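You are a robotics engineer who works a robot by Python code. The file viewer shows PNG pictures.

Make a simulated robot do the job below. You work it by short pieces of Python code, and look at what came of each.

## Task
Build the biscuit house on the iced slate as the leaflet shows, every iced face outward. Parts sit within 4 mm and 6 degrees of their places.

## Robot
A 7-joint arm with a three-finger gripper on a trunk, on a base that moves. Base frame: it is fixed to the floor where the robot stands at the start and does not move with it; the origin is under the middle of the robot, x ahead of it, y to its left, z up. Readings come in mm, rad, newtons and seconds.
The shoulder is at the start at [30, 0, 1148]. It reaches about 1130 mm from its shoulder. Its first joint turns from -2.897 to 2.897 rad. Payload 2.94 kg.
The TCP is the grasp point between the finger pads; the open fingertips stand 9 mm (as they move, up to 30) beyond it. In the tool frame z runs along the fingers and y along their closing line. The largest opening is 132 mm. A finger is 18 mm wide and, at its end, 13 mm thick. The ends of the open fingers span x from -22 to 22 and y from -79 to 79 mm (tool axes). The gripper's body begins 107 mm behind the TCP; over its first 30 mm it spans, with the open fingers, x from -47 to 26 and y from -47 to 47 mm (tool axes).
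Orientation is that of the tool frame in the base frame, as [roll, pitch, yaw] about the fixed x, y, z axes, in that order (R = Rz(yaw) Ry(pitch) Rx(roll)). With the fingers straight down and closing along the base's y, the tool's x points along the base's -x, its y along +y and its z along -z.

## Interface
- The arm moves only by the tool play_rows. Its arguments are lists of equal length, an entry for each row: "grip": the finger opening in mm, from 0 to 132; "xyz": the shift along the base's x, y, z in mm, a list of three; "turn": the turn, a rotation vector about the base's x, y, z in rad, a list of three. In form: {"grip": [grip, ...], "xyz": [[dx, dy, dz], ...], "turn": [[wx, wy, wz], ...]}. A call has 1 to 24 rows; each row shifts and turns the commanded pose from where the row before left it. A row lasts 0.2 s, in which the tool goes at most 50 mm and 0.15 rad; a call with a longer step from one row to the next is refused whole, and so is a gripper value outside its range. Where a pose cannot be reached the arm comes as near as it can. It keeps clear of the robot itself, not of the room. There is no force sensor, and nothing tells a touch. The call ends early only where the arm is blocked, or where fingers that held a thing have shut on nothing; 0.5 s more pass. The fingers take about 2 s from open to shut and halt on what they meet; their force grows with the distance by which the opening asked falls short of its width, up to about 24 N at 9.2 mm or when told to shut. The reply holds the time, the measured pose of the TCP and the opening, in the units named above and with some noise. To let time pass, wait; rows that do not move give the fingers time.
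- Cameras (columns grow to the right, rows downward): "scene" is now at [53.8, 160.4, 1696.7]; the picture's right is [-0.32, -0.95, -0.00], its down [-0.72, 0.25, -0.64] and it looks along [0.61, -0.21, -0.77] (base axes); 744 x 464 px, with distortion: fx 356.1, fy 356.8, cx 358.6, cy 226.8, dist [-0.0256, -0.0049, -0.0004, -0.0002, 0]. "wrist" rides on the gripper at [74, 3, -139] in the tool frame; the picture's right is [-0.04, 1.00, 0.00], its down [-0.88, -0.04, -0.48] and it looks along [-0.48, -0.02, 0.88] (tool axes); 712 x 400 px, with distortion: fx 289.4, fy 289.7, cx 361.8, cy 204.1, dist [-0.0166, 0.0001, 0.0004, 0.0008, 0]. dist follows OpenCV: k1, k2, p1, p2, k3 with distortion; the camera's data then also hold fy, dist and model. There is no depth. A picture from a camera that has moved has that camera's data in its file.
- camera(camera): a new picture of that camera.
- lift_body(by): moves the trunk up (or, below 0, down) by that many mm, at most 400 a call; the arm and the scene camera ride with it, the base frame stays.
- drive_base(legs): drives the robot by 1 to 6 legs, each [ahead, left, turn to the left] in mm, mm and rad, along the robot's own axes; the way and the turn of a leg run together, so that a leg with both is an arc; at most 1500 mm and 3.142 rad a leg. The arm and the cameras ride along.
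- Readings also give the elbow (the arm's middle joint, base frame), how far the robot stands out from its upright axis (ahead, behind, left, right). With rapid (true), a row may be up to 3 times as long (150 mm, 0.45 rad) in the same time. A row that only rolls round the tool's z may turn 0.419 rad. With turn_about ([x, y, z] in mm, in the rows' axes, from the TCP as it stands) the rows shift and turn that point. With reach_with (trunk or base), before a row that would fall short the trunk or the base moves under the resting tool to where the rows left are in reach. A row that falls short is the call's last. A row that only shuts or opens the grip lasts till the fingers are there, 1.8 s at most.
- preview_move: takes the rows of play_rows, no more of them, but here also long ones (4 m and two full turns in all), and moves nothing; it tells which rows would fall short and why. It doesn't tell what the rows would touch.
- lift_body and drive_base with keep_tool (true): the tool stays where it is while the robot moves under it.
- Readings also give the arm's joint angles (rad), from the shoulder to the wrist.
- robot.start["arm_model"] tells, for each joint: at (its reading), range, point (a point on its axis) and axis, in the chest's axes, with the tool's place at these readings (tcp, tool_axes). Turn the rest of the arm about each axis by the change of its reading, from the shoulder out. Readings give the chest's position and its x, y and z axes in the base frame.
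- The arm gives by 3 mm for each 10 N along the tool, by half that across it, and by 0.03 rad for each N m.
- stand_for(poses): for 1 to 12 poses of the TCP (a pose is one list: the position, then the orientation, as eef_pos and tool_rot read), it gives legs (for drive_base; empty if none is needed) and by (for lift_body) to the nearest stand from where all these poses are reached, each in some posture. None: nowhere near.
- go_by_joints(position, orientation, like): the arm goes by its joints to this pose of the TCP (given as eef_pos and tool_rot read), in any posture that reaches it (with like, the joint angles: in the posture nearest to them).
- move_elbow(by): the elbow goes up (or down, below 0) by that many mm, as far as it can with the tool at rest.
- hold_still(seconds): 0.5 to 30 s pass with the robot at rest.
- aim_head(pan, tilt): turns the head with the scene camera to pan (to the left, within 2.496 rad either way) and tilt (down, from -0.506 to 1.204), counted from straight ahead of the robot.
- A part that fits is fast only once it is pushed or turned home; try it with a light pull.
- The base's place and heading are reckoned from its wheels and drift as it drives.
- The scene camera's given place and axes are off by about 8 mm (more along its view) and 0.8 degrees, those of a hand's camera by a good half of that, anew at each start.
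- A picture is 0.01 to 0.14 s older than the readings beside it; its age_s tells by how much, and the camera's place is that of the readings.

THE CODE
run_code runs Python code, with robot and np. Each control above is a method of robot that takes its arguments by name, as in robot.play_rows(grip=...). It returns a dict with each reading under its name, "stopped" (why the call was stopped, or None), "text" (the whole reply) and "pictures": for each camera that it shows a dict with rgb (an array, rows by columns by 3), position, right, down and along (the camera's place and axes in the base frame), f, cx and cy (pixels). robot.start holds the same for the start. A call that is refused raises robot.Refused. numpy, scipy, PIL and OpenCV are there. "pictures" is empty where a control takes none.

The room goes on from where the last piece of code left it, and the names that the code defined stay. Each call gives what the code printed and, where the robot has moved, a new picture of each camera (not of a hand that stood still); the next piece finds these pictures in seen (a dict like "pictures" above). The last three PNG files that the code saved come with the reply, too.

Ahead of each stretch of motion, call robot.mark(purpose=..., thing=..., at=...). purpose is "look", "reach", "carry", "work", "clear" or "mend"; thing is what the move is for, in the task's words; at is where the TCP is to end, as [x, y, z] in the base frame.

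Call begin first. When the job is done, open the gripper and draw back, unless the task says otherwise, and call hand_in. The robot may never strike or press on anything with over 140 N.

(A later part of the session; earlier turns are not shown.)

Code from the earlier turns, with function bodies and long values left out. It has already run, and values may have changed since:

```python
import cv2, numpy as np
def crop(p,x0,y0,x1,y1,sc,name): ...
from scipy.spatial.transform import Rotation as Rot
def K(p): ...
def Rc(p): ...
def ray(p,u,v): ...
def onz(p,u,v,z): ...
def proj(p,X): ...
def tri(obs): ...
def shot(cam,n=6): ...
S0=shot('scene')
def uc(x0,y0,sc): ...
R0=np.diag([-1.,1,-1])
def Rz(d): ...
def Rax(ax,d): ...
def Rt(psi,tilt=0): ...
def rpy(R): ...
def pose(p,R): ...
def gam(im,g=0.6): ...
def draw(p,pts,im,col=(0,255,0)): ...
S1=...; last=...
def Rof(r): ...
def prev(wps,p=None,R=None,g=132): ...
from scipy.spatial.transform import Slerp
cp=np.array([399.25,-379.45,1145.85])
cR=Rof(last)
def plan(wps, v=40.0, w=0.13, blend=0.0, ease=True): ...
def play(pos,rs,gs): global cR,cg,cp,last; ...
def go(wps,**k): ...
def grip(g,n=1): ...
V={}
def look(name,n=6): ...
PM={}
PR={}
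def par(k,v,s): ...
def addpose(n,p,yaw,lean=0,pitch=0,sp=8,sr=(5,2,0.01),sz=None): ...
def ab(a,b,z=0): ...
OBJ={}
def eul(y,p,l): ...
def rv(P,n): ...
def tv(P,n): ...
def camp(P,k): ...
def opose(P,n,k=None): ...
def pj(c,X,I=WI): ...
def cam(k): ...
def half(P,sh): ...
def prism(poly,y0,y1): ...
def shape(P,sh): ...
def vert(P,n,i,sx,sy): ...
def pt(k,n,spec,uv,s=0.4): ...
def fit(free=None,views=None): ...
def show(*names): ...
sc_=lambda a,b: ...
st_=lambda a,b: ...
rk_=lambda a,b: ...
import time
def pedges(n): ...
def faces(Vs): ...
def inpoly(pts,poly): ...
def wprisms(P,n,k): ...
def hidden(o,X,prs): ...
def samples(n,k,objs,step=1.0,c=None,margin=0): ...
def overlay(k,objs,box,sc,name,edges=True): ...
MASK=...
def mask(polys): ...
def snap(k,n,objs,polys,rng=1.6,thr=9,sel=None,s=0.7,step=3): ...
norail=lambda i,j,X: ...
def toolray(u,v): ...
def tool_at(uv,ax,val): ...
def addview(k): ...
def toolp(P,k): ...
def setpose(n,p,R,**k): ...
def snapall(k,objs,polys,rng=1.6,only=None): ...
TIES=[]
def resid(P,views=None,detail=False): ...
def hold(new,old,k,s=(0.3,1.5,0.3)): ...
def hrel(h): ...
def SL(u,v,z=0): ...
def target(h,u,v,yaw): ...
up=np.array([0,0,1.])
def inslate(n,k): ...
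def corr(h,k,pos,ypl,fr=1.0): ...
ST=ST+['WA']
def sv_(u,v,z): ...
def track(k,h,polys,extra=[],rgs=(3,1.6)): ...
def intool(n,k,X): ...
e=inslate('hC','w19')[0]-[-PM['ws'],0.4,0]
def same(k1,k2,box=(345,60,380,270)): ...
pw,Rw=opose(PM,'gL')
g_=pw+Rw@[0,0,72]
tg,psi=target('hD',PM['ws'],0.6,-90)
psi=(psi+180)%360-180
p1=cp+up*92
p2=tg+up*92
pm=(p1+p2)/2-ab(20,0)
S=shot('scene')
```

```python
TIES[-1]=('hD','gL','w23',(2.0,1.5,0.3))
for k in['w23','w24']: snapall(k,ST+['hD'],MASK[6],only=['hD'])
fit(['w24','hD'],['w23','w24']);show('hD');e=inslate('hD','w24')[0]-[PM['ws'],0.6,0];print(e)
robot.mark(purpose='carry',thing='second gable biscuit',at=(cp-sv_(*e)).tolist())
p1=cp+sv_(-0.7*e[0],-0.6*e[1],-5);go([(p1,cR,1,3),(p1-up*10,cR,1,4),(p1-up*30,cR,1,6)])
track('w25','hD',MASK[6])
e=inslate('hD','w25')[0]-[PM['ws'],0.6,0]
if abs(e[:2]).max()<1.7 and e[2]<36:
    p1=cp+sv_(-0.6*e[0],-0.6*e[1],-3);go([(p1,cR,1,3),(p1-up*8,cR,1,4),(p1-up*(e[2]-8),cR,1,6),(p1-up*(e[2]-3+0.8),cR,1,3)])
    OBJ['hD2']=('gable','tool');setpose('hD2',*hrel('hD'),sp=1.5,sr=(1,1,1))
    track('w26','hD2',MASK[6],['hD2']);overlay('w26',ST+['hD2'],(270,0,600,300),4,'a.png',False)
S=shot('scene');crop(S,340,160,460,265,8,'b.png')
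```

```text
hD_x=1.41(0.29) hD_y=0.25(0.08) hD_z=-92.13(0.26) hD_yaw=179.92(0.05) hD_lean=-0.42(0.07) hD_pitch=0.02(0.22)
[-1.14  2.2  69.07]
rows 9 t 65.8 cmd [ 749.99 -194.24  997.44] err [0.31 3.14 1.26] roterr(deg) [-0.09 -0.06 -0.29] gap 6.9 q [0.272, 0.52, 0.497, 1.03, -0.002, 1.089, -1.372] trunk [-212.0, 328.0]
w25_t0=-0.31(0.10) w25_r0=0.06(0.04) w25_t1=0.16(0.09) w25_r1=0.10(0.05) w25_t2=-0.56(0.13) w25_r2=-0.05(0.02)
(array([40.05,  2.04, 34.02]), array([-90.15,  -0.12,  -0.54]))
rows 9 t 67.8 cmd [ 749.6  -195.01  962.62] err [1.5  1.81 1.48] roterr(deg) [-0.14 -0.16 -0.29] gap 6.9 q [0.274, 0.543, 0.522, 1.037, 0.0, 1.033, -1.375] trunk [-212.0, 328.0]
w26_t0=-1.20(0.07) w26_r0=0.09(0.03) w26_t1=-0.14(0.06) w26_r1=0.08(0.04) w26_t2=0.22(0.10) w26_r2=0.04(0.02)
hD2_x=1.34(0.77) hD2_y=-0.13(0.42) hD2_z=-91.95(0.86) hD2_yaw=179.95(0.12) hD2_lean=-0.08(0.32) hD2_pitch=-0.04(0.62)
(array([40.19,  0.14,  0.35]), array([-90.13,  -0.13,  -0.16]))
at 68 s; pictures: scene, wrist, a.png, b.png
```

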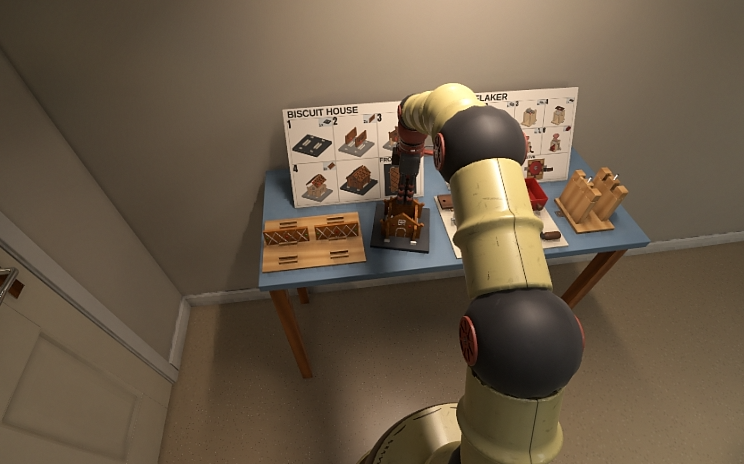

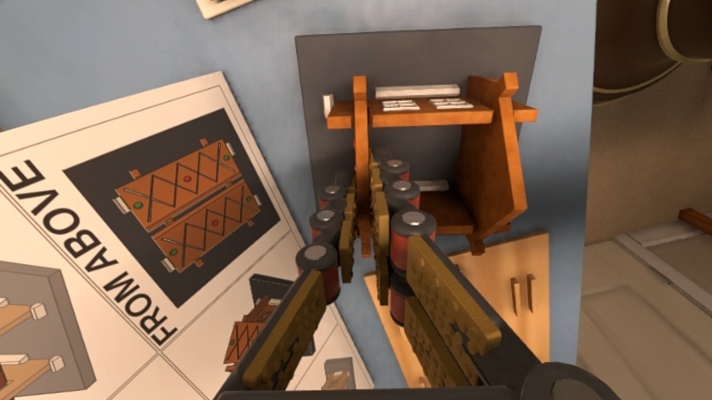

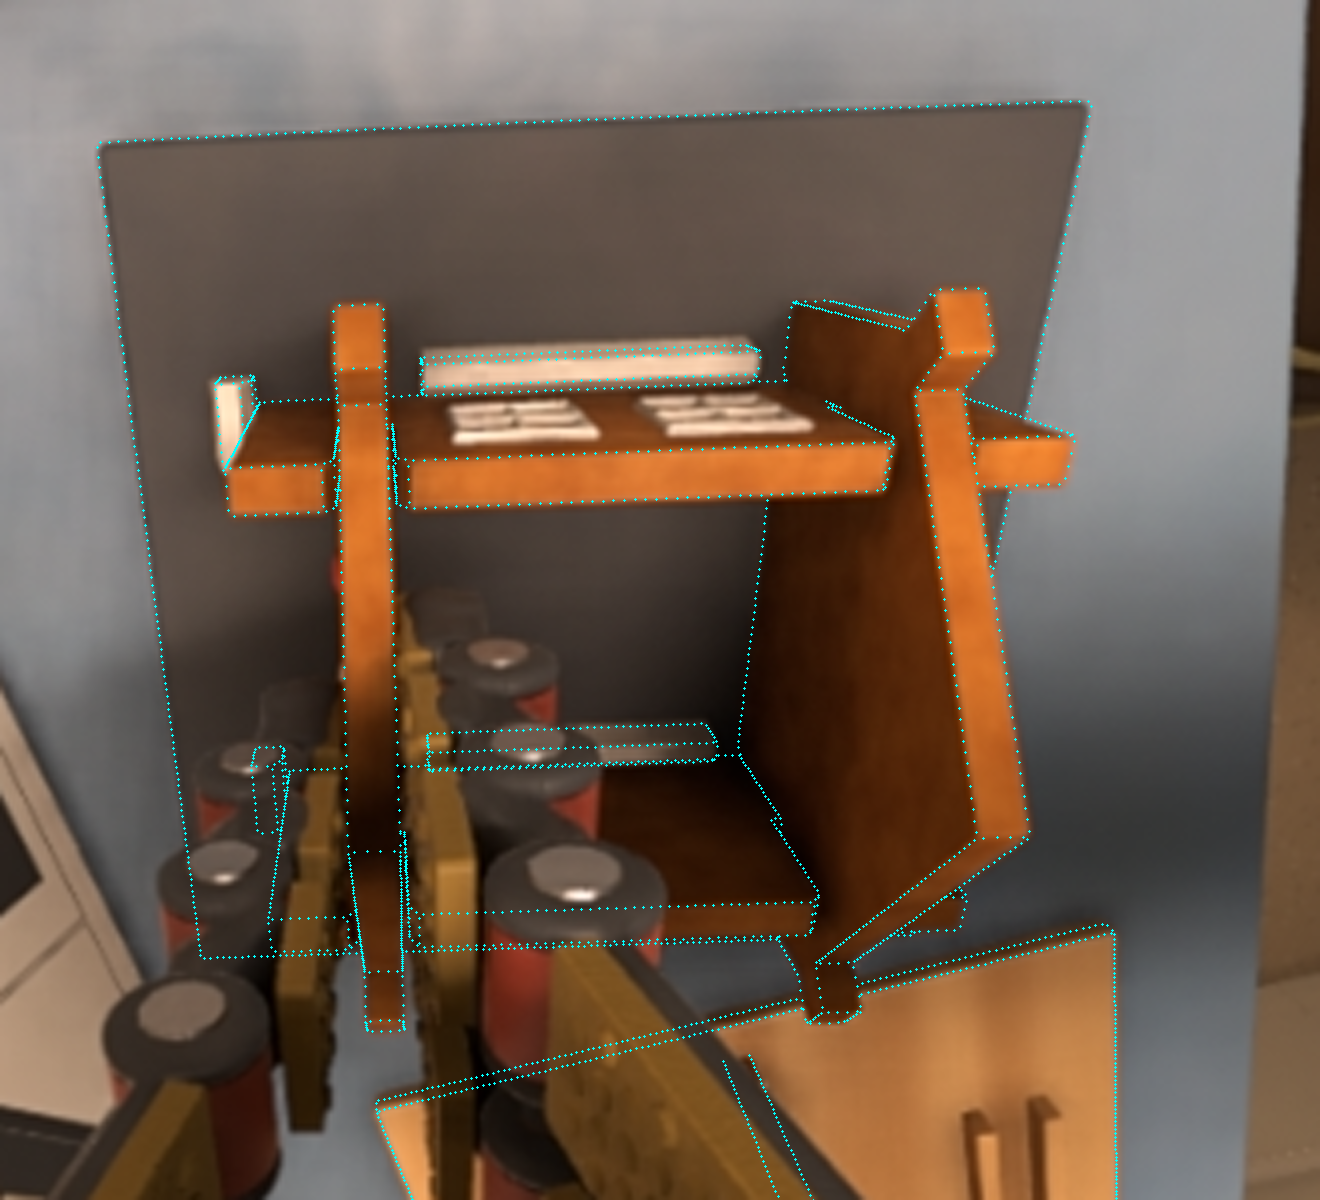

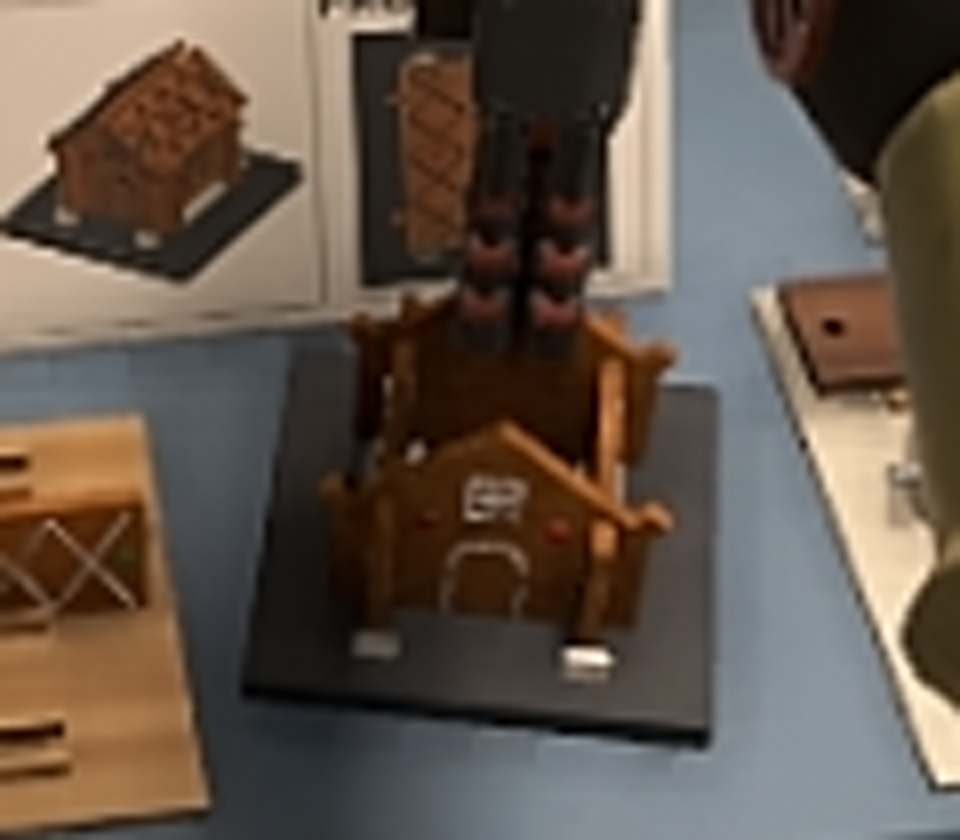

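```python
robot.mark(purpose='clear',thing='second gable biscuit',at=(cp+up*55).tolist())
grip(30);look('w27')
pw,Rw=opose(PM,'rR');g_=pw+Rw@[0,0,48];tg=np.array([g_[0],g_[1],933.]);psi=PM['rR_yaw']
robot.mark(purpose='reach',thing='first roof biscuit',at=tg.tolist())
go([(cp+up*60,cR,30,22),(tg+up*75,Rt(psi),30,42),(tg+up*25,Rt(psi),30,22),(tg,Rt(psi),30,12)],w=0.14,blend=0.4)
OBJ['GF']=('gable','slate');addpose('GF',[40.2,0.3,0],-90,sp=1,sr=(0.7,1.5,0.01),sz=0.5);ST.append('GF')
addview('w27')
for rg in(3,1.6): snapall('w27',ST,MASK[30],rg);fit(['w27','GF'],['w27'])
show('GF')
track('w28',None,MASK[30])
print(intool('rR','w28',[0,0,48]));overlay('w28',ST,(150,0,560,400),3,'a.png',False);overlay('w27',ST,(270,0,600,300),4,'b.png',False)
```

```text
rows 1 t 68.7 cmd [ 749.6  -195.01  962.62] err [1.7  1.91 1.18] roterr(deg) [0.04 0.08 0.05] gap 29.8 q [0.274, 0.534, 0.55, 1.012, 0.0, 1.04, -1.381] trunk [-212.0, 328.0]
rows 14 t 72.5 cmd [738.9  18.9 933. ] err [-0.5  2.6  1. ] roterr(deg) [-0.16  0.07 -0.14] gap 29.8 q [-0.03, 0.459, 0.613, 1.136, 0.0, 0.929, -1.337] trunk [-212.0, 328.0]
GF_x=40.14(0.32) GF_y=0.42(0.21) GF_z=0.10(0.41) GF_yaw=-89.62(0.10) GF_lean=-0.09(0.24) GF_pitch=0.00(0.00)
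w28_t0=-0.29(0.05) w28_r0=0.04(0.05) w28_t1=-0.54(0.07) w28_r1=0.16(0.04) w28_t2=-0.54(0.13) w28_r2=0.07(0.03)
[ -0.14  -0.75 -19.41]
at 73 s; pictures: scene, wrist, a.png, b.png
```

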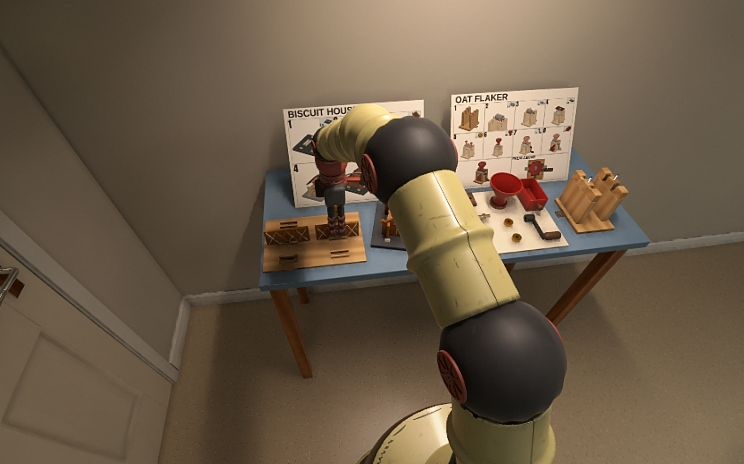

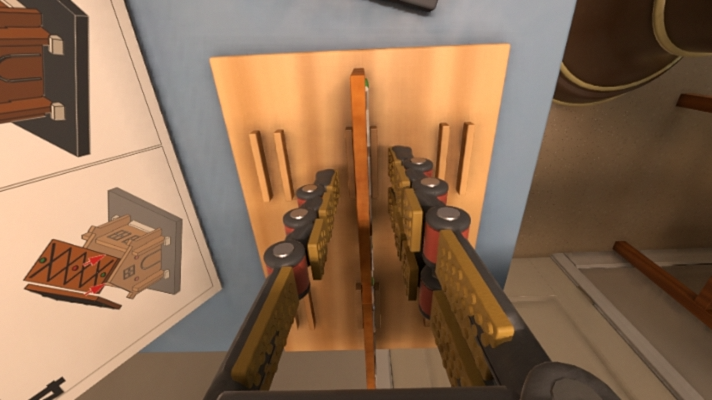

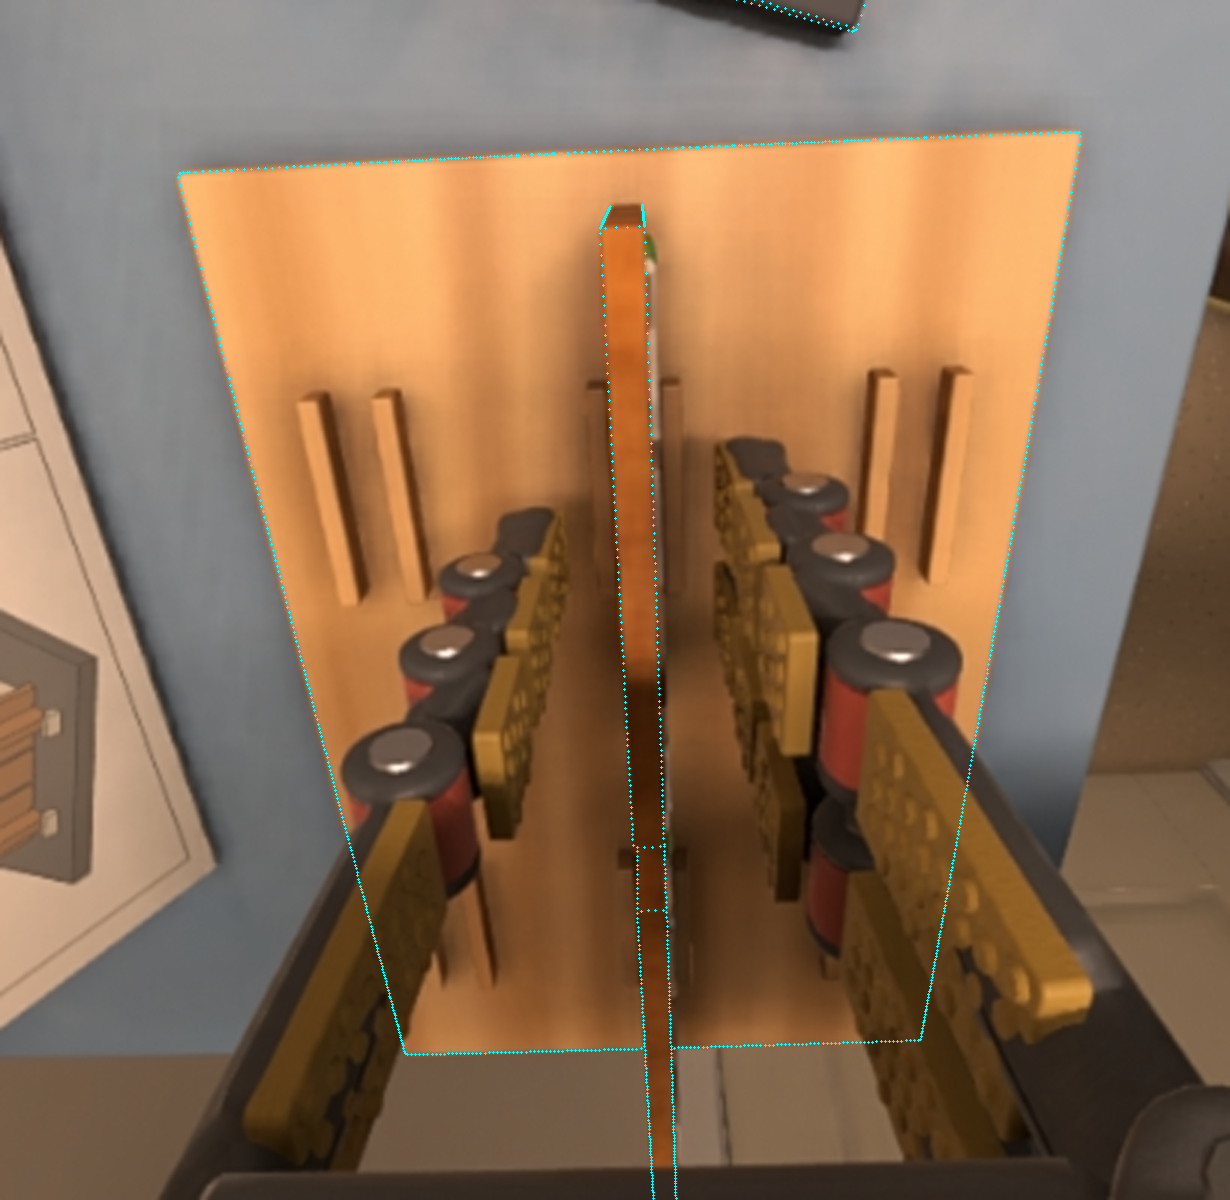

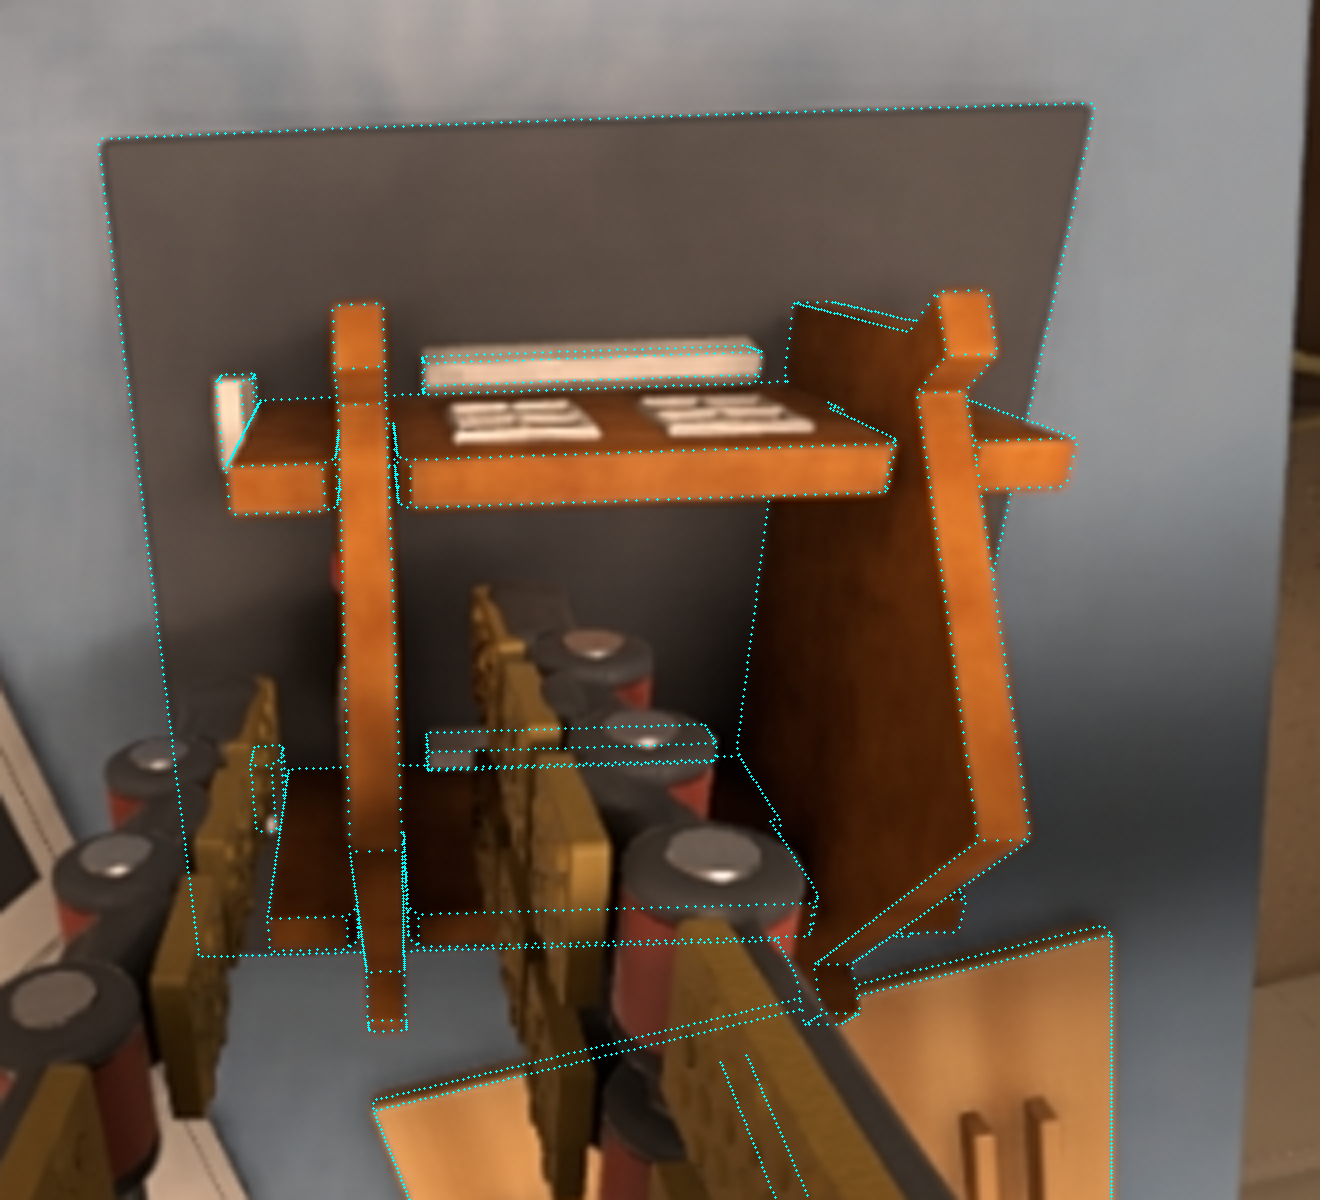

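```python
from scipy.spatial import cKDTree
grip(1.0);look('w29');addview('w29');ST.remove('rR');hold('hE','rR','w29',(1.5,1.5,0.3));par('hE_lean',0,0.7);PM['hE_y']=0
for rg in(2.5,1.6):
    snapall('w29',ST+['hE'],MASK[6],rg);fit(['w29','hE'],['w29'])
show('w29','hE')
def roofpose(side,off_n=0,off_s=0):
    a=np.radians(PM['sl']);e=half(PM,'gable')[10];n=np.array([np.sin(a),np.cos(a)]);t=np.array([-np.cos(a),np.sin(a)])
    o=np.array(e)+n*(PM['t']/2-0.1+off_n)+t*off_s;v0=(PM['GN_y']+PM['GF_y'])/2;z0=(PM['GN_z']+PM['GF_z'])/2
    return [0,side*o[0]+v0,o[1]+z0],[0 if side>0 else 180,0,90-PM['sl']]
def toolfor(h,pos,ypl):
    hp,hR=hrel(h);sp,sR=opose(PM,'slate');Rd=sR@eul(*ypl)@hR.T;return sp+sR@np.array(pos,float)-Rd@hp,Rd@R0
def boxpts(x0,x1,y0,y1,z0,z1,st=3):
    g=np.meshgrid(*[np.linspace(a,b,max(2,int(abs(b-a)/st)+1)) for a,b in[(x0,x1),(y0,y1),(z0,z1)]],indexing='ij');m=np.ones(g[0].shape,bool);m[1:-1,1:-1,1:-1]=False
    return np.c_[g[0][m],g[1][m],g[2][m]]
def handpts(gap):
    tz=np.interp(gap,[0,40,80,110,124.5,132],[29,30.5,27,18,12.5,9]);h=gap/2;L=[]
    for x0,x1,sg in[(-9,9,-1),(4,22,1),(-22,-4,1)]:
        L+=[boxpts(x0,x1,sg*h,sg*(h+13),tz-22,tz),boxpts(x0,x1,sg*(h+1),sg*(h+21),tz-92,tz-22)]
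    return np.vstack(L),np.vstack([boxpts(-47,26,-47,47,-137,-107,8),boxpts(-65,55,-55,55,-330,-137,10),boxpts(55,105,-25,25,-175,-120,8)])
hop=tri([(S1,504,181),(V['w1'],292,315)])[0];lt=[tri([(S0,281,105),(S1,282,109)])[0]];print('hopper',hop)
def env(objs):
    E=[]
    for n in objs:
        for Vs in wprisms(PM,n,None):
            for i,j in pedges(len(Vs)//2): E.append(np.linspace(Vs[i],Vs[j],int(np.linalg.norm(Vs[i]-Vs[j]))+2))
    E.append(boxpts(-50,50,-50,50,-100,0,10)+hop)
    E.append(np.array([ab(858+0.25*z,b,860+z) for z in range(0,320,10) for b in range(-650,300,10)]))
    E.append(np.array([ab(a,b,860) for a in range(585,860,8) for b in range(-700,392,8)]))
    return cKDTree(np.vstack(E))
def clear(pl,objs,h=None,gap=None):
    T=env(objs);out=[]
    if h:
        hp,hR=hrel(h);Hp=(boxpts(-PM['rL'],PM['rL'],-3.3,3.3,0,PM['rW'],1.5)@hR.T+hp)@R0.T
    for p,R,g in zip(*pl):
        f,b=handpts(gap or max(g,6.5));out.append([T.query(x@R.T+p)[0].min() for x in([f,b]+([Hp] if h else []))])
    print('clearance fingers/body/part\n',np.round(np.array(out).T).astype(int))
def prevpl(pl):
    pos,rs,gs=pl;ii=np.unique(np.linspace(0,len(pos)-1,min(24,len(pos))).round().astype(int));print(prev([(pos[i],rs[i]) for i in ii],cp,cR,float(gs[-1]))['text'])
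tg,Rg=toolfor('hE',*roofpose(1));ph,_=toolfor('hE',*roofpose(1,12,5));print(tg,ph,roofpose(1))
Rmid=Slerp([0,1],Rot.from_matrix([cR,Rg]))(0.3).as_matrix()
pl=plan([(cp+up*18,cR,1,14),(cp+up*72,cR,1,32),(np.array([728,-35,1050.]),Rmid,1),(ph+up*40,Rg,1,30),(ph,Rg,1,12)],w=0.14,blend=0.5)
clear(pl,ST,'hE');prevpl(pl)
```

```text
rows 1 t 73.7 cmd [738.9  18.9 933. ] err [-0.5  2.8  1.1] roterr(deg) [-0.16  0.07 -0.14] gap 7.2 q [-0.03, 0.459, 0.613, 1.136, -0.002, 0.93, -1.335] trunk [-212.0, 328.0]
w29_t0=-0.55(0.10) w29_r0=0.02(0.05) w29_t1=-0.48(0.09) w29_r1=0.06(0.05) w29_t2=-0.61(0.13) w29_r2=0.03(0.04)
hE_x=-0.37(0.30) hE_y=-0.09(0.66) hE_z=-67.41(0.32) hE_yaw=-0.01(0.11) hE_lean=-0.20(0.63) hE_pitch=-0.11(0.25)
hopper [ 679.99 -498.19  979.79]
[ 713.82 -175.65  974.59] [ 715.57 -172.16  986.99] ([0, np.float64(51.561713879328366), np.float64(59.98296515377883)], [0, 0, 49.825698814051705])
clearance fingers/body/part
 [[ 51  60  69  85 101 104 104 104  97  88  81  74  70  62  54  48  44  40  35  30  27  24]
 [119 134 144 144 135 128 122 117 112 107 105 105 107 112 117 125 133 134 126 116 105 100]
 [ 12  20  20  30  47  50  53  57  57  56  54  53  51  48  45  44  44  42  34  23  11   6]]
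every row is in reach
at 74 s; pictures: scene, wrist
```

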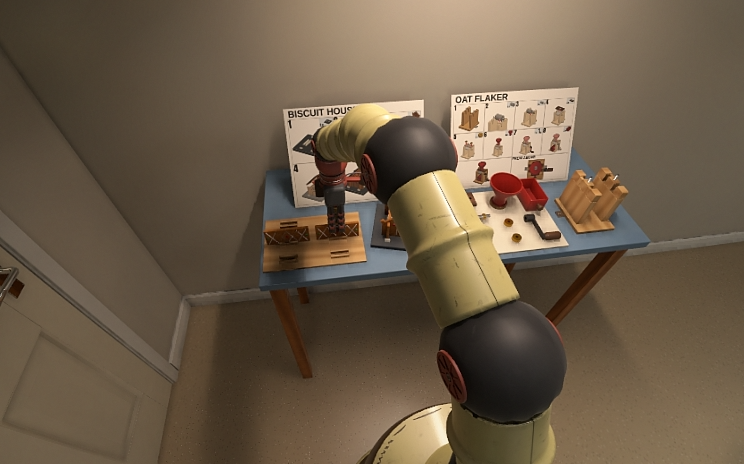

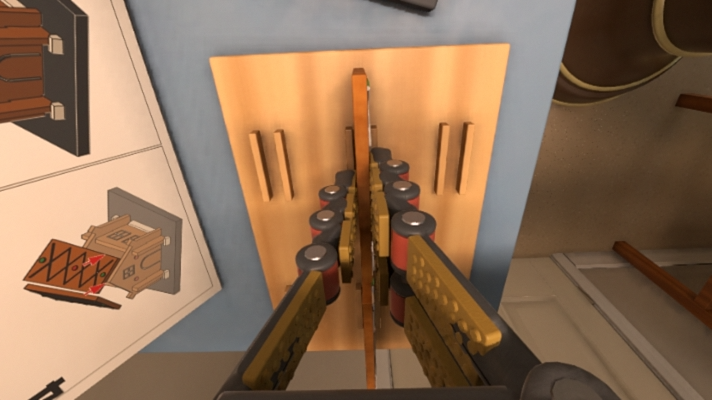

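```python
ph,_=toolfor('hE',*roofpose(1,13,7))
pl=plan([(cp+up*18,cR,1,14),(cp+up*72,cR,1,32),(np.array([728,-35,1045.]),Rmid,1),(ph+up*36,Rg,1,30),(ph,Rg,1,12)],w=0.13,blend=0.5)
robot.mark(purpose='carry',thing='first roof biscuit',at=tg.tolist())
play(*pl)
q=look('w30');addview('w30')
print(inslate('hE','w30'),roofpose(1));overlay('w30',ST+['hE'],(100,0,520,400),3,'a.png',False)
S=shot('scene');crop(S,340,150,480,265,8,'b.png')
```

```text
rows 23 t 78.9 cmd [ 715.17 -172.94  989.05] err [-0.87  0.64  0.45] roterr(deg) [-0.07 -0.07  0.2 ] gap 6.8 q [0.567, 0.49, 0.611, 1.194, 0.963, 1.194, -0.649] trunk [-212.0, 328.0]
(array([ 0.09, 53.69, 74.52]), array([ 0.15, -0.08, 49.84])) ([0, np.float64(51.561713879328366), np.float64(59.98296515377883)], [0, 0, 49.825698814051705])
at 79 s; pictures: scene, wrist, a.png, b.png
```

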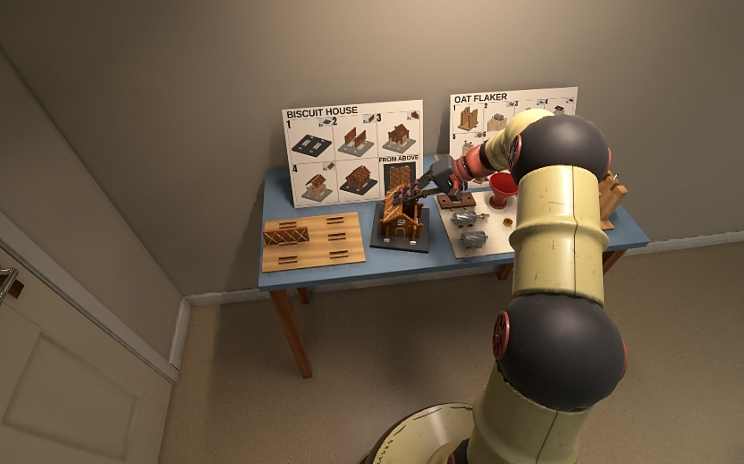

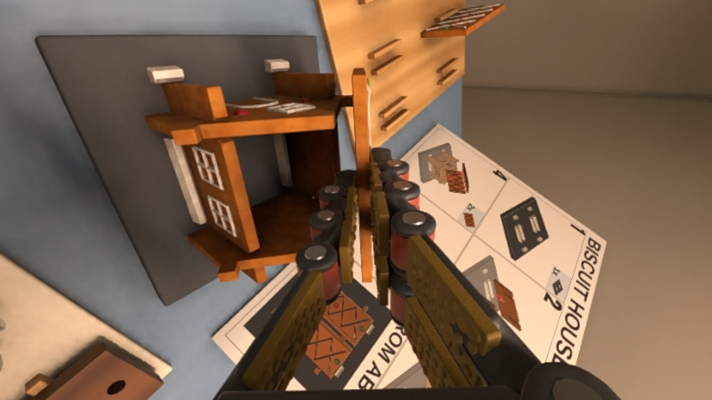

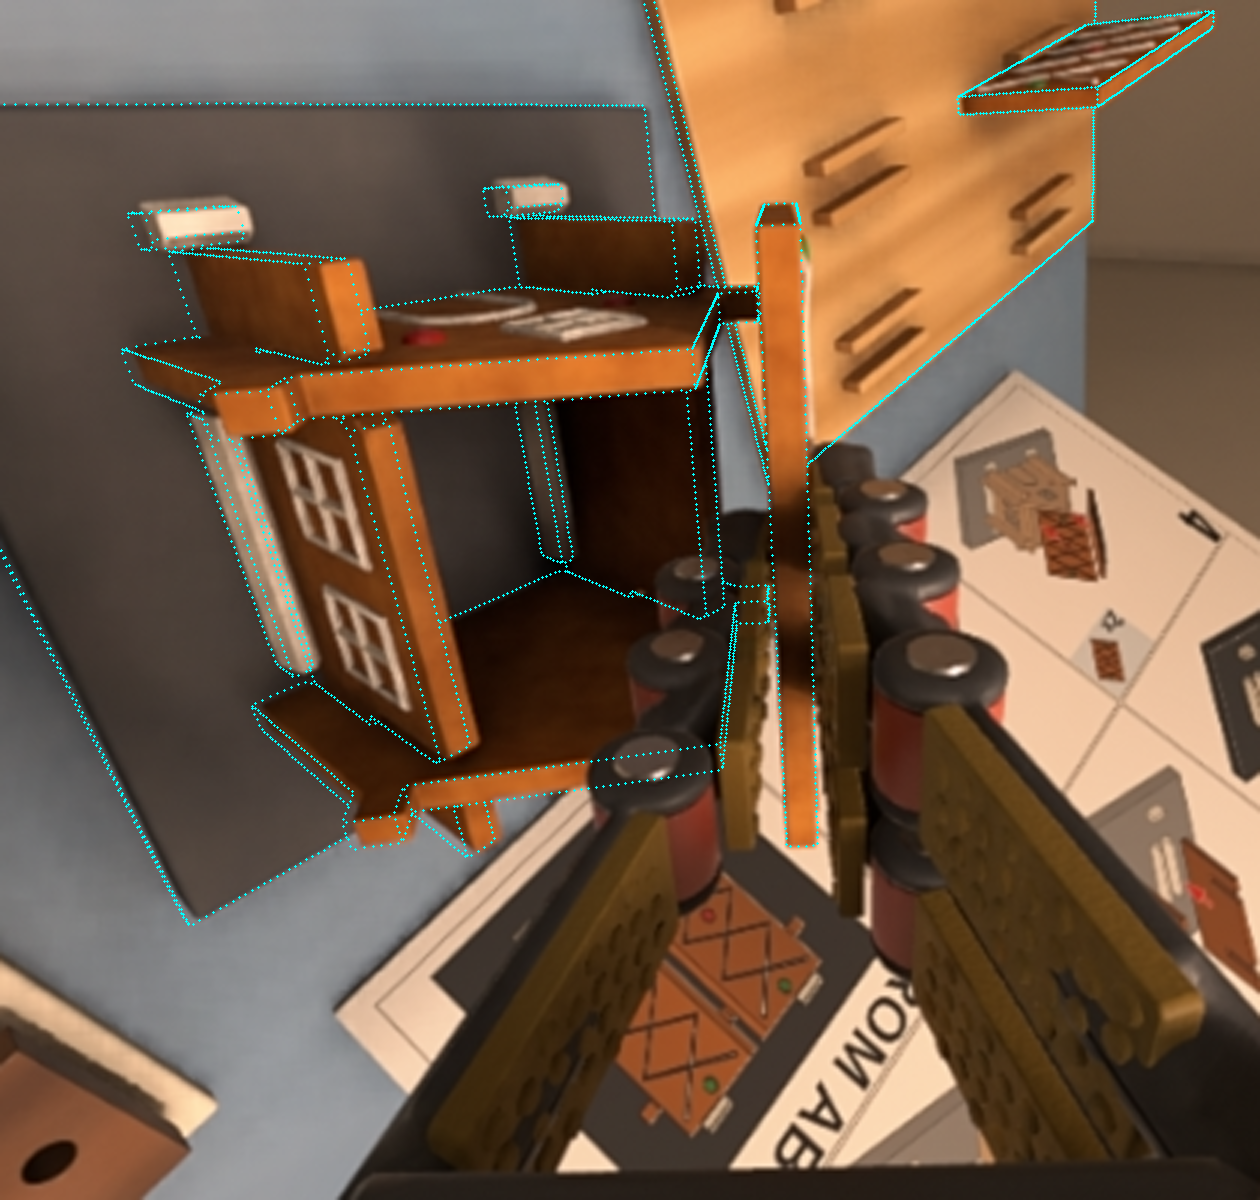

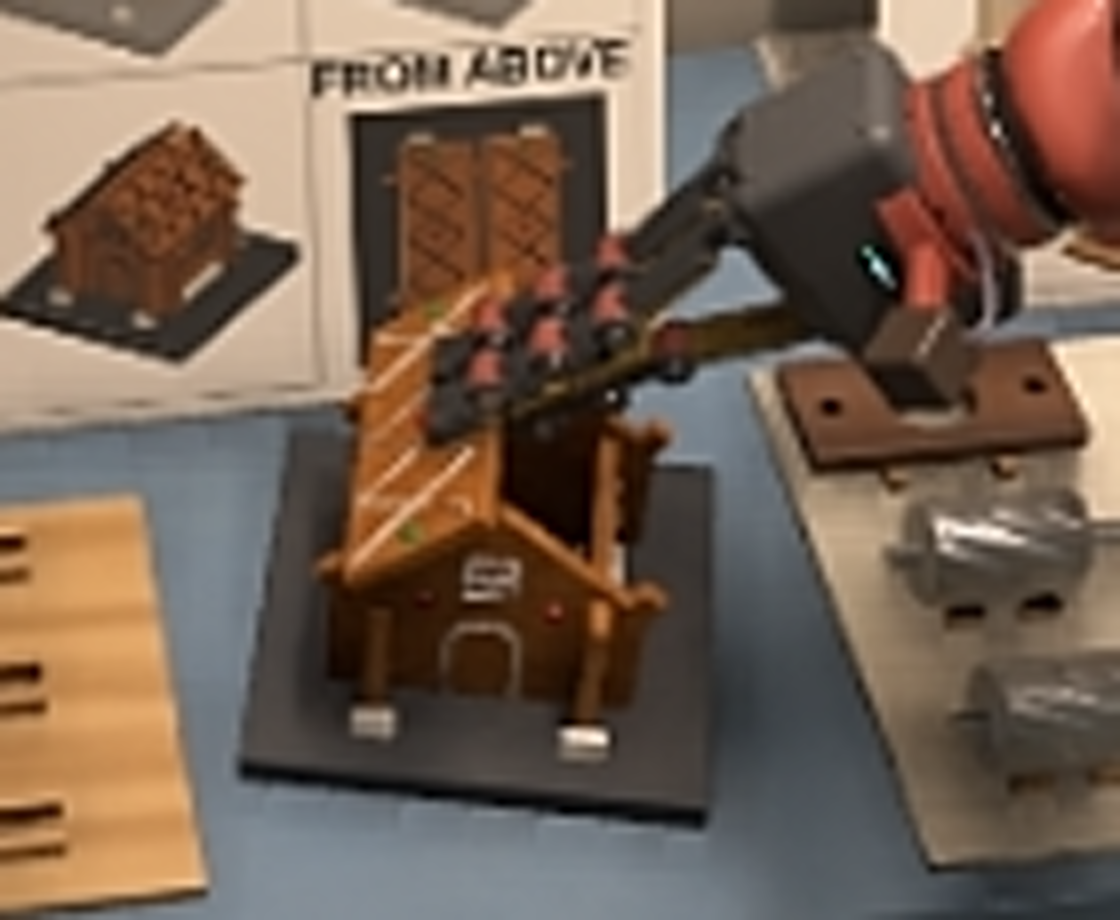

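```python
for i in range(3): PR[f'w30_t{i}']=(0,3);PR[f'w30_r{i}']=(0,0.3)
for rg in(4,2.5,1.6):
    snapall('w30',ST+['hE'],MASK[6],rg);fit(['w30','hE'],['w29','w30'])
show('w30','hE');print(inslate('hE','w30'))
for i in range(3): PR[f'w30_t{i}']=(0,0.6);PR[f'w30_r{i}']=(0,0.1)
GV=['w2','w3','w4','w10','w12','w16','w18','w22','w24','w27','w29','w30']
DIM=[k for k in PM if '_' not in k]
t0=time.time();print(fit(GV+DIM+['he','slate','rack','wR','wL','rR','rL','gR','gL','WA','WB','GN','GF','hB','hC','hD','hE'],GV),time.time()-t0)
show('','he','slate','rL','WA','WB','GN','GF','hE','w29','w30');print(inslate('hE','w30'),roofpose(1));overlay('w30',ST+['hE'],(100,0,520,400),3,'a.png',False)
```

```text
w30_t0=-0.57(0.08) w30_r0=0.22(0.03) w30_t1=-1.83(0.05) w30_r1=0.08(0.04) w30_t2=-0.50(0.10) w30_r2=0.09(0.02)
hE_x=-0.34(0.23) hE_y=-0.14(0.66) hE_z=-67.24(0.30) hE_yaw=-0.09(0.07) hE_lean=-0.20(0.63) hE_pitch=-0.12(0.22)
(array([ 0.24, 51.76, 74.24]), array([ 0.18,  0.14, 50.  ]))
521.9039007249806 16.60391330718994
t=6.77(0.02) wL=59.61(0.09) wH=60.43(0.13) ws=39.97(0.07) sw=8.93(0.11) wd=30.45(0.29) ch=1.72(0.10) chz=2.86(0.21) gs=37.86(0.06) gd=31.58(0.26) gW=55.88(0.08) gH=98.38(0.16) sl=40.14(0.08) eh=8.80(0.09) ew=9.56(0.09) rL=62.19(0.12) rW=60.18(0.13) su=84.63(0.10) sv=84.60(0.10) st=4.71(2.63) bu=63.88(0.11) bz=9.67(0.19) bl=7.91(0.09) bw=3.00(0.07) rl=29.74(0.12) ro=6.92(0.07) rw=2.84(0.07) rh=9.97(0.17) rc=1.87(0.13) rcz=3.07(0.36) ka=94.25(0.10) kb=144.31(0.15) kz=866.23(0.55) pw=8.54(0.20) pz=7.78(0.53) py=66.45(0.26) px=12.80(0.24)
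he_t0=-1.01(0.21) he_r0=0.02(0.03) he_t1=-0.97(0.18) he_r1=0.06(0.03) he_t2=3.17(0.58) he_r2=-0.38(0.06)
slate_x=713.96(0.19) slate_y=-175.27(0.19) slate_z=872.13(0.55) slate_yaw=-26.76(0.06) slate_lean=0.00(0.06) slate_pitch=-0.03(0.06)
rL_x=767.91(0.33) rL_y=159.76(0.30) rL_z=-0.02(0.05) rL_yaw=78.50(0.07) rL_lean=-0.27(0.22) rL_pitch=0.00(0.00)
WA_x=-0.22(0.11) WA_y=38.58(0.25) WA_z=-0.03(0.09) WA_yaw=-0.05(0.07) WA_lean=0.12(0.25) WA_pitch=0.00(0.00)
WB_x=-0.06(0.10) WB_y=-37.30(0.24) WB_z=0.01(0.09) WB_yaw=179.89(0.06) WB_lean=-0.26(0.25) WB_pitch=0.00(0.00)
GN_x=-40.74(0.21) GN_y=1.24(0.12) GN_z=0.27(0.19) GN_yaw=89.89(0.09) GN_lean=0.21(0.15) GN_pitch=0.00(0.00)
GF_x=40.25(0.30) GF_y=0.09(0.15) GF_z=0.24(0.24) GF_yaw=-89.61(0.10) GF_lean=0.09(0.23) GF_pitch=0.00(0.00)
hE_x=-0.33(0.28) hE_y=-0.03(0.68) hE_z=-66.66(0.62) hE_yaw=-0.04(0.09) hE_lean=-0.21(0.63) hE_pitch=-0.15(0.22)
w29_t0=-0.19(0.22) w29_r0=-0.03(0.06) w29_t1=-0.52(0.24) w29_r1=-0.03(0.06) w29_t2=-0.36(0.20) w29_r2=0.05(0.04)
w30_t0=-0.26(0.28) w30_r0=0.08(0.05) w30_t1=-1.02(0.37) w30_r1=-0.01(0.06) w30_t2=0.13(0.27) w30_r2=0.07(0.04)
(array([-0.1 , 51.86, 74.4 ]), array([ 0.13, -0.05, 49.97])) ([0, np.float64(51.348526537558385), np.float64(60.18917806931552)], [0, 0, 49.85802916220339])
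at 79 s; pictures: a.png
```

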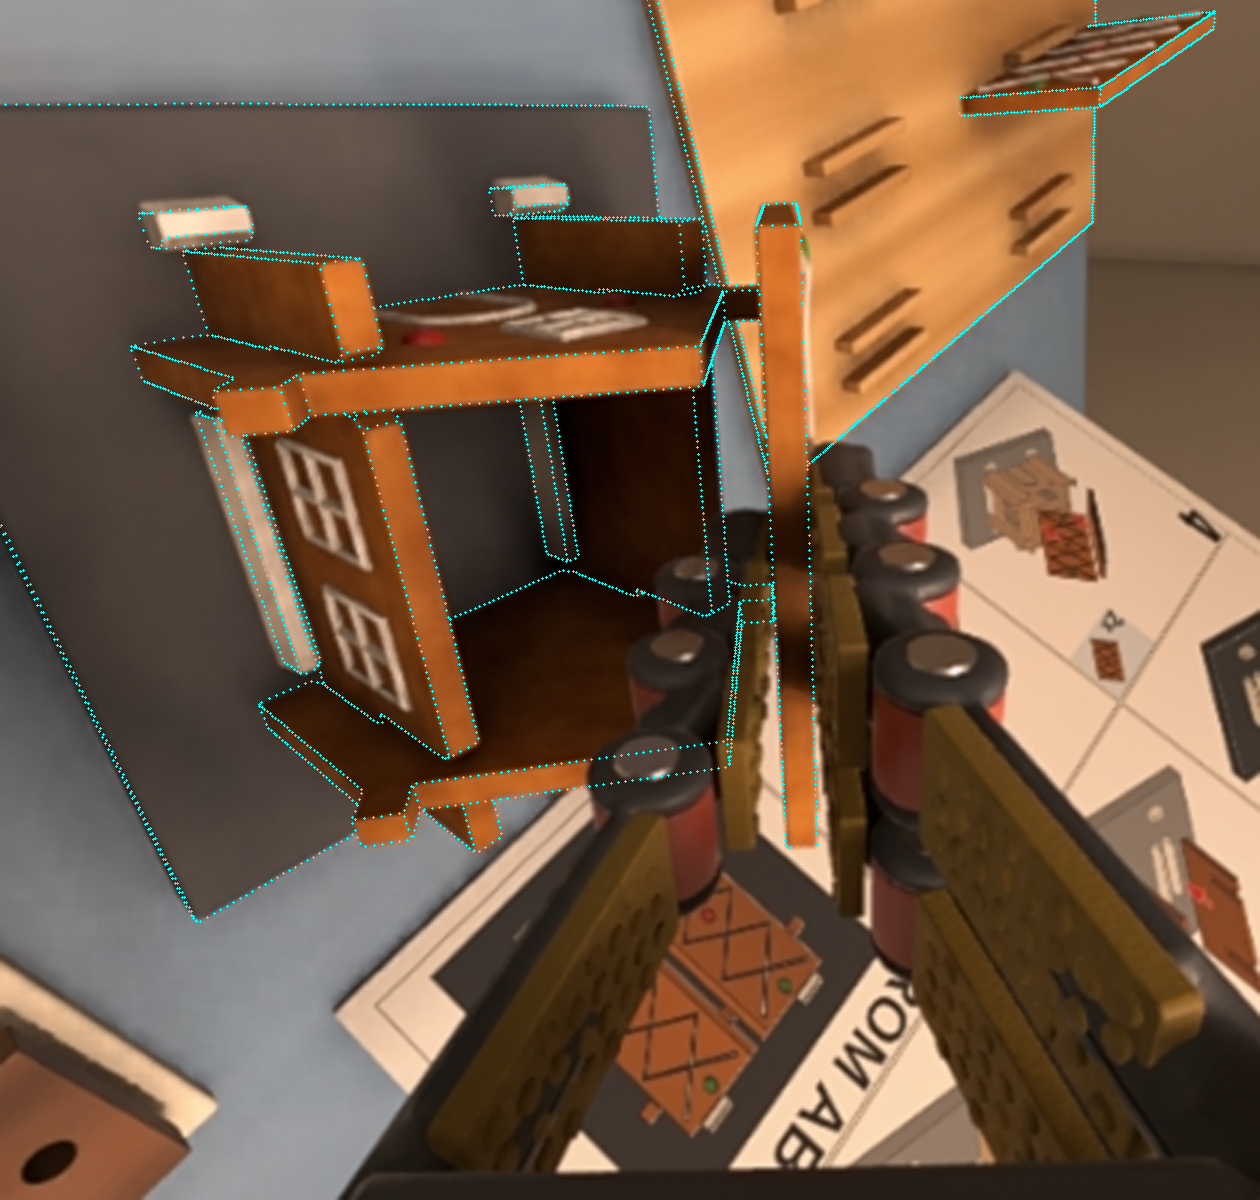

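```python
def slopeerr(n,k,side):
    p,e=inslate(n,k);d=p-np.array(roofpose(side)[0]);a=np.radians(PM['sl']);v=side*d[1]
    return np.array([d[0],v*np.sin(a)+d[2]*np.cos(a),-v*np.cos(a)+d[2]*np.sin(a)])
p1,R1=corr('hE','w30',*roofpose(1,2.2,3),fr=0.5)
robot.mark(purpose='carry',thing='first roof biscuit',at=corr('hE','w30',*roofpose(1,0,1))[0].tolist())
go([(p1,R1,1,3)])
track('w31','hE',MASK[6],rgs=(4,2.5,1.6));e=slopeerr('hE','w31',1);print(e)
if abs(e[0])<2.5 and 0<e[1]<4.5 and 0.5<e[2]<5.5:
    p1,R1=corr('hE','w31',*roofpose(1,-0.1,1.0),fr=0)
    go([(p1,R1,1,1.5)])
    track('w32','hE',MASK[6],rgs=(4,2.5,1.6));print(slopeerr('hE','w32',1));overlay('w32',ST+['hE'],(100,0,520,400),3,'a.png',False)
```

```text
rows 5 t 81.0 cmd [ 714.62 -174.18  978.5 ] err [-1.52  1.48  2.4 ] roterr(deg) [ 0.12 -0.07 -0.25] gap 6.8 q [0.567, 0.497, 0.62, 1.196, 0.972, 1.182, -0.658] trunk [-212.0, 328.0]
w31_t0=0.32(0.06) w31_r0=0.07(0.03) w31_t1=0.03(0.05) w31_r1=-0.05(0.03) w31_t2=-0.40(0.10) w31_r2=0.07(0.02)
(array([-0.56, 52.37, 64.37]), array([-0.3 ,  0.08, 49.95]))
[-0.56  3.86  1.91]
rows 4 t 81.8 cmd [ 714.29 -176.08  974.88] err [-1.09  2.78  2.12] roterr(deg) [ 0.27  0.11 -0.25] gap 6.8 q [0.569, 0.504, 0.62, 1.192, 0.974, 1.182, -0.661] trunk [-212.0, 328.0]
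w32_t0=-0.02(0.06) w32_r0=-0.05(0.03) w32_t1=0.03(0.05) w32_r1=-0.18(0.04) w32_t2=0.38(0.10) w32_r2=0.03(0.02)
(array([-0.46, 51.48, 61.7 ]), array([-0.33, -0.02, 50.04]))
[-0.46  1.24  0.88]
at 82 s; pictures: scene, wrist, a.png
```

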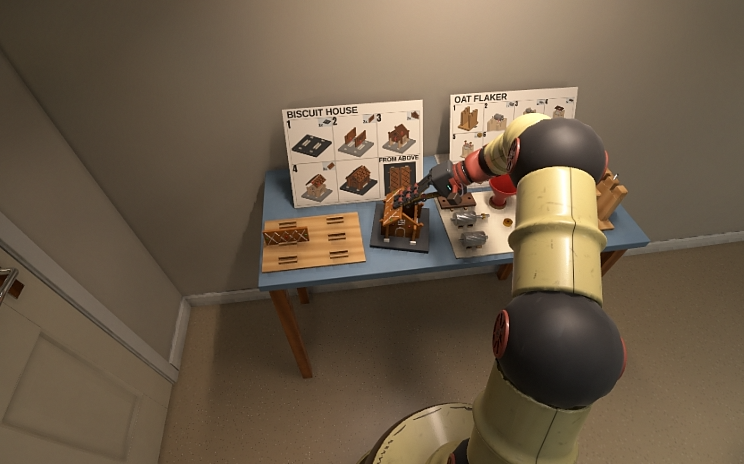

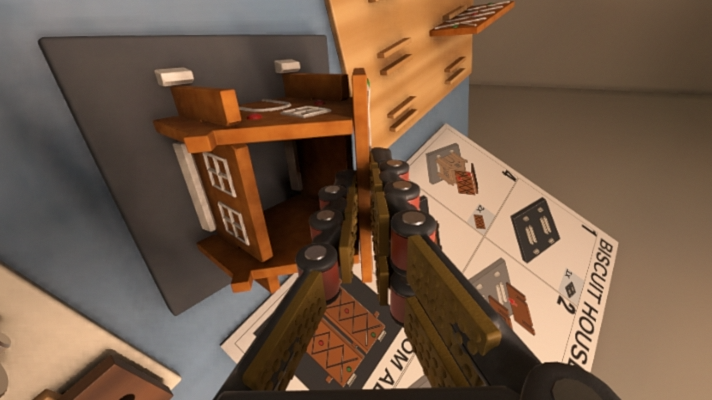

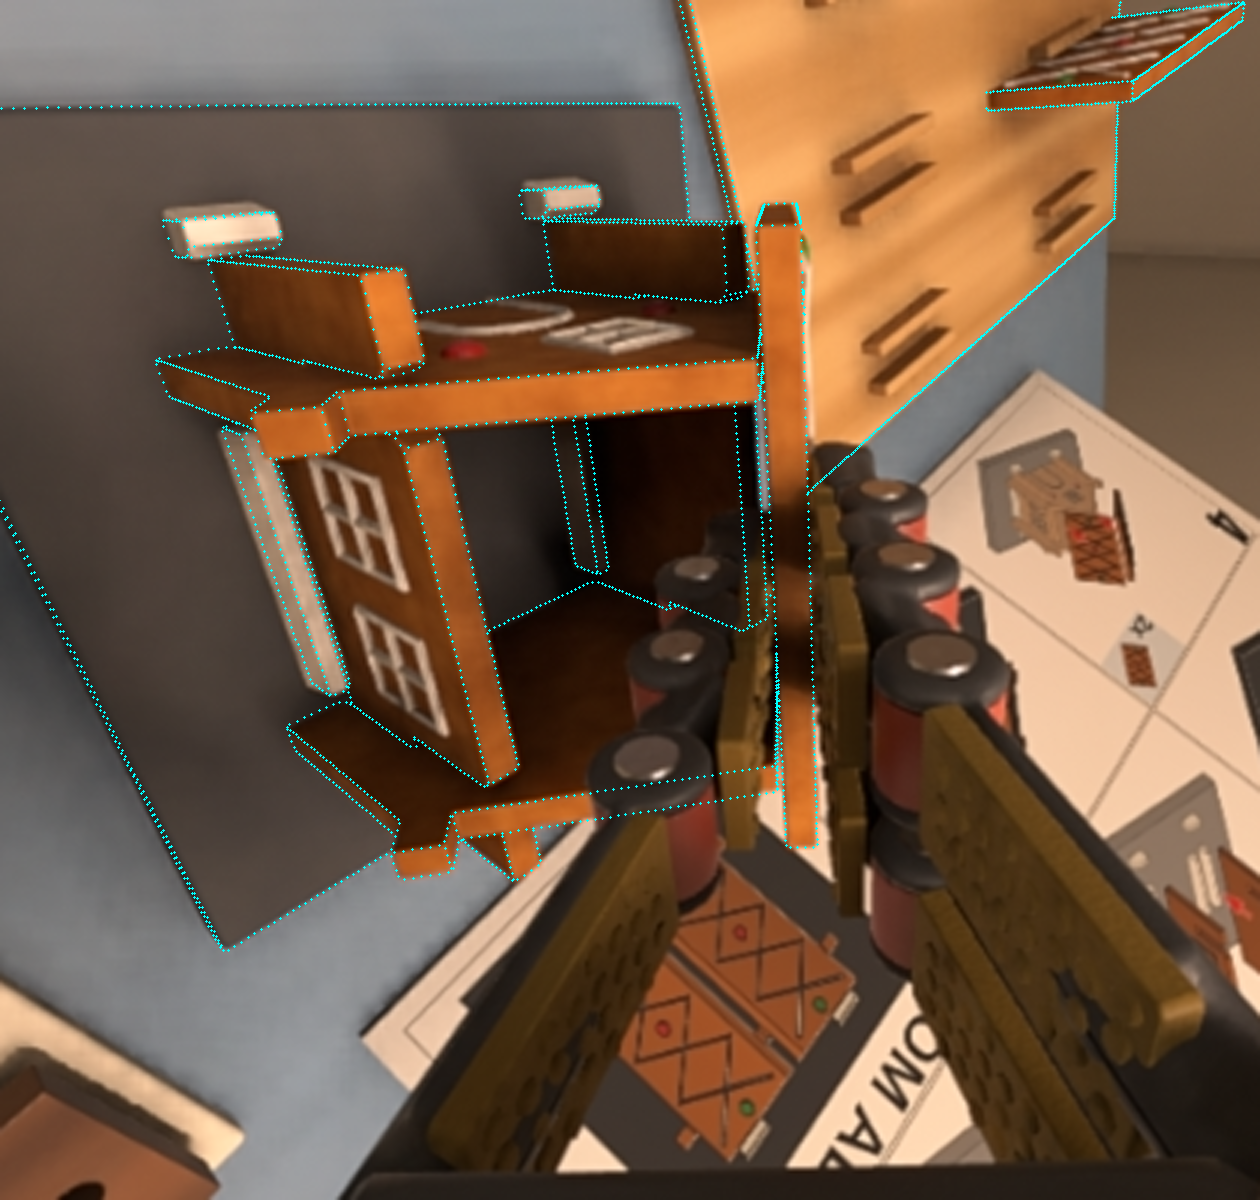

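```python
nL=sv_(0,np.sin(np.radians(PM['sl'])),np.cos(np.radians(PM['sl'])))
robot.mark(purpose='clear',thing='first roof biscuit',at=(cp-cR[:,2]*45).tolist())
p1=cp-nL*0.8;play([p1,p1],[cR,cR],[1,30])
OBJ['RA']=('roof','slate');p_,e_=roofpose(1);addpose('RA',p_,e_[0],e_[2],0,sp=1.5,sr=(1,1,1));ST.append('RA')
track('w33',None,MASK[30],['RA'],rgs=(4,2.5,1.6));print(slopeerr('RA','w33',1));overlay('w33',ST,(100,0,520,400),3,'a.png',False)
S=shot('scene');crop(S,340,150,480,265,8,'b.png')
```

```text
rows 2 t 82.9 cmd [ 714.06 -176.55  974.27] err [-0.76  1.65  2.43] roterr(deg) [-0.08  0.29 -0.3 ] gap 29.8 q [0.569, 0.503, 0.621, 1.192, 0.969, 1.178, -0.658] trunk [-212.0, 328.0]
w33_t0=0.03(0.06) w33_r0=0.11(0.03) w33_t1=0.13(0.05) w33_r1=-0.02(0.03) w33_t2=-0.51(0.10) w33_r2=0.02(0.02)
RA_x=-0.62(0.38) RA_y=49.10(0.76) RA_z=62.62(0.79) RA_yaw=-0.74(0.31) RA_lean=49.68(0.82) RA_pitch=-0.06(0.27)
[-0.62  0.41  3.29]
at 83 s; pictures: scene, wrist, a.png, b.png
```

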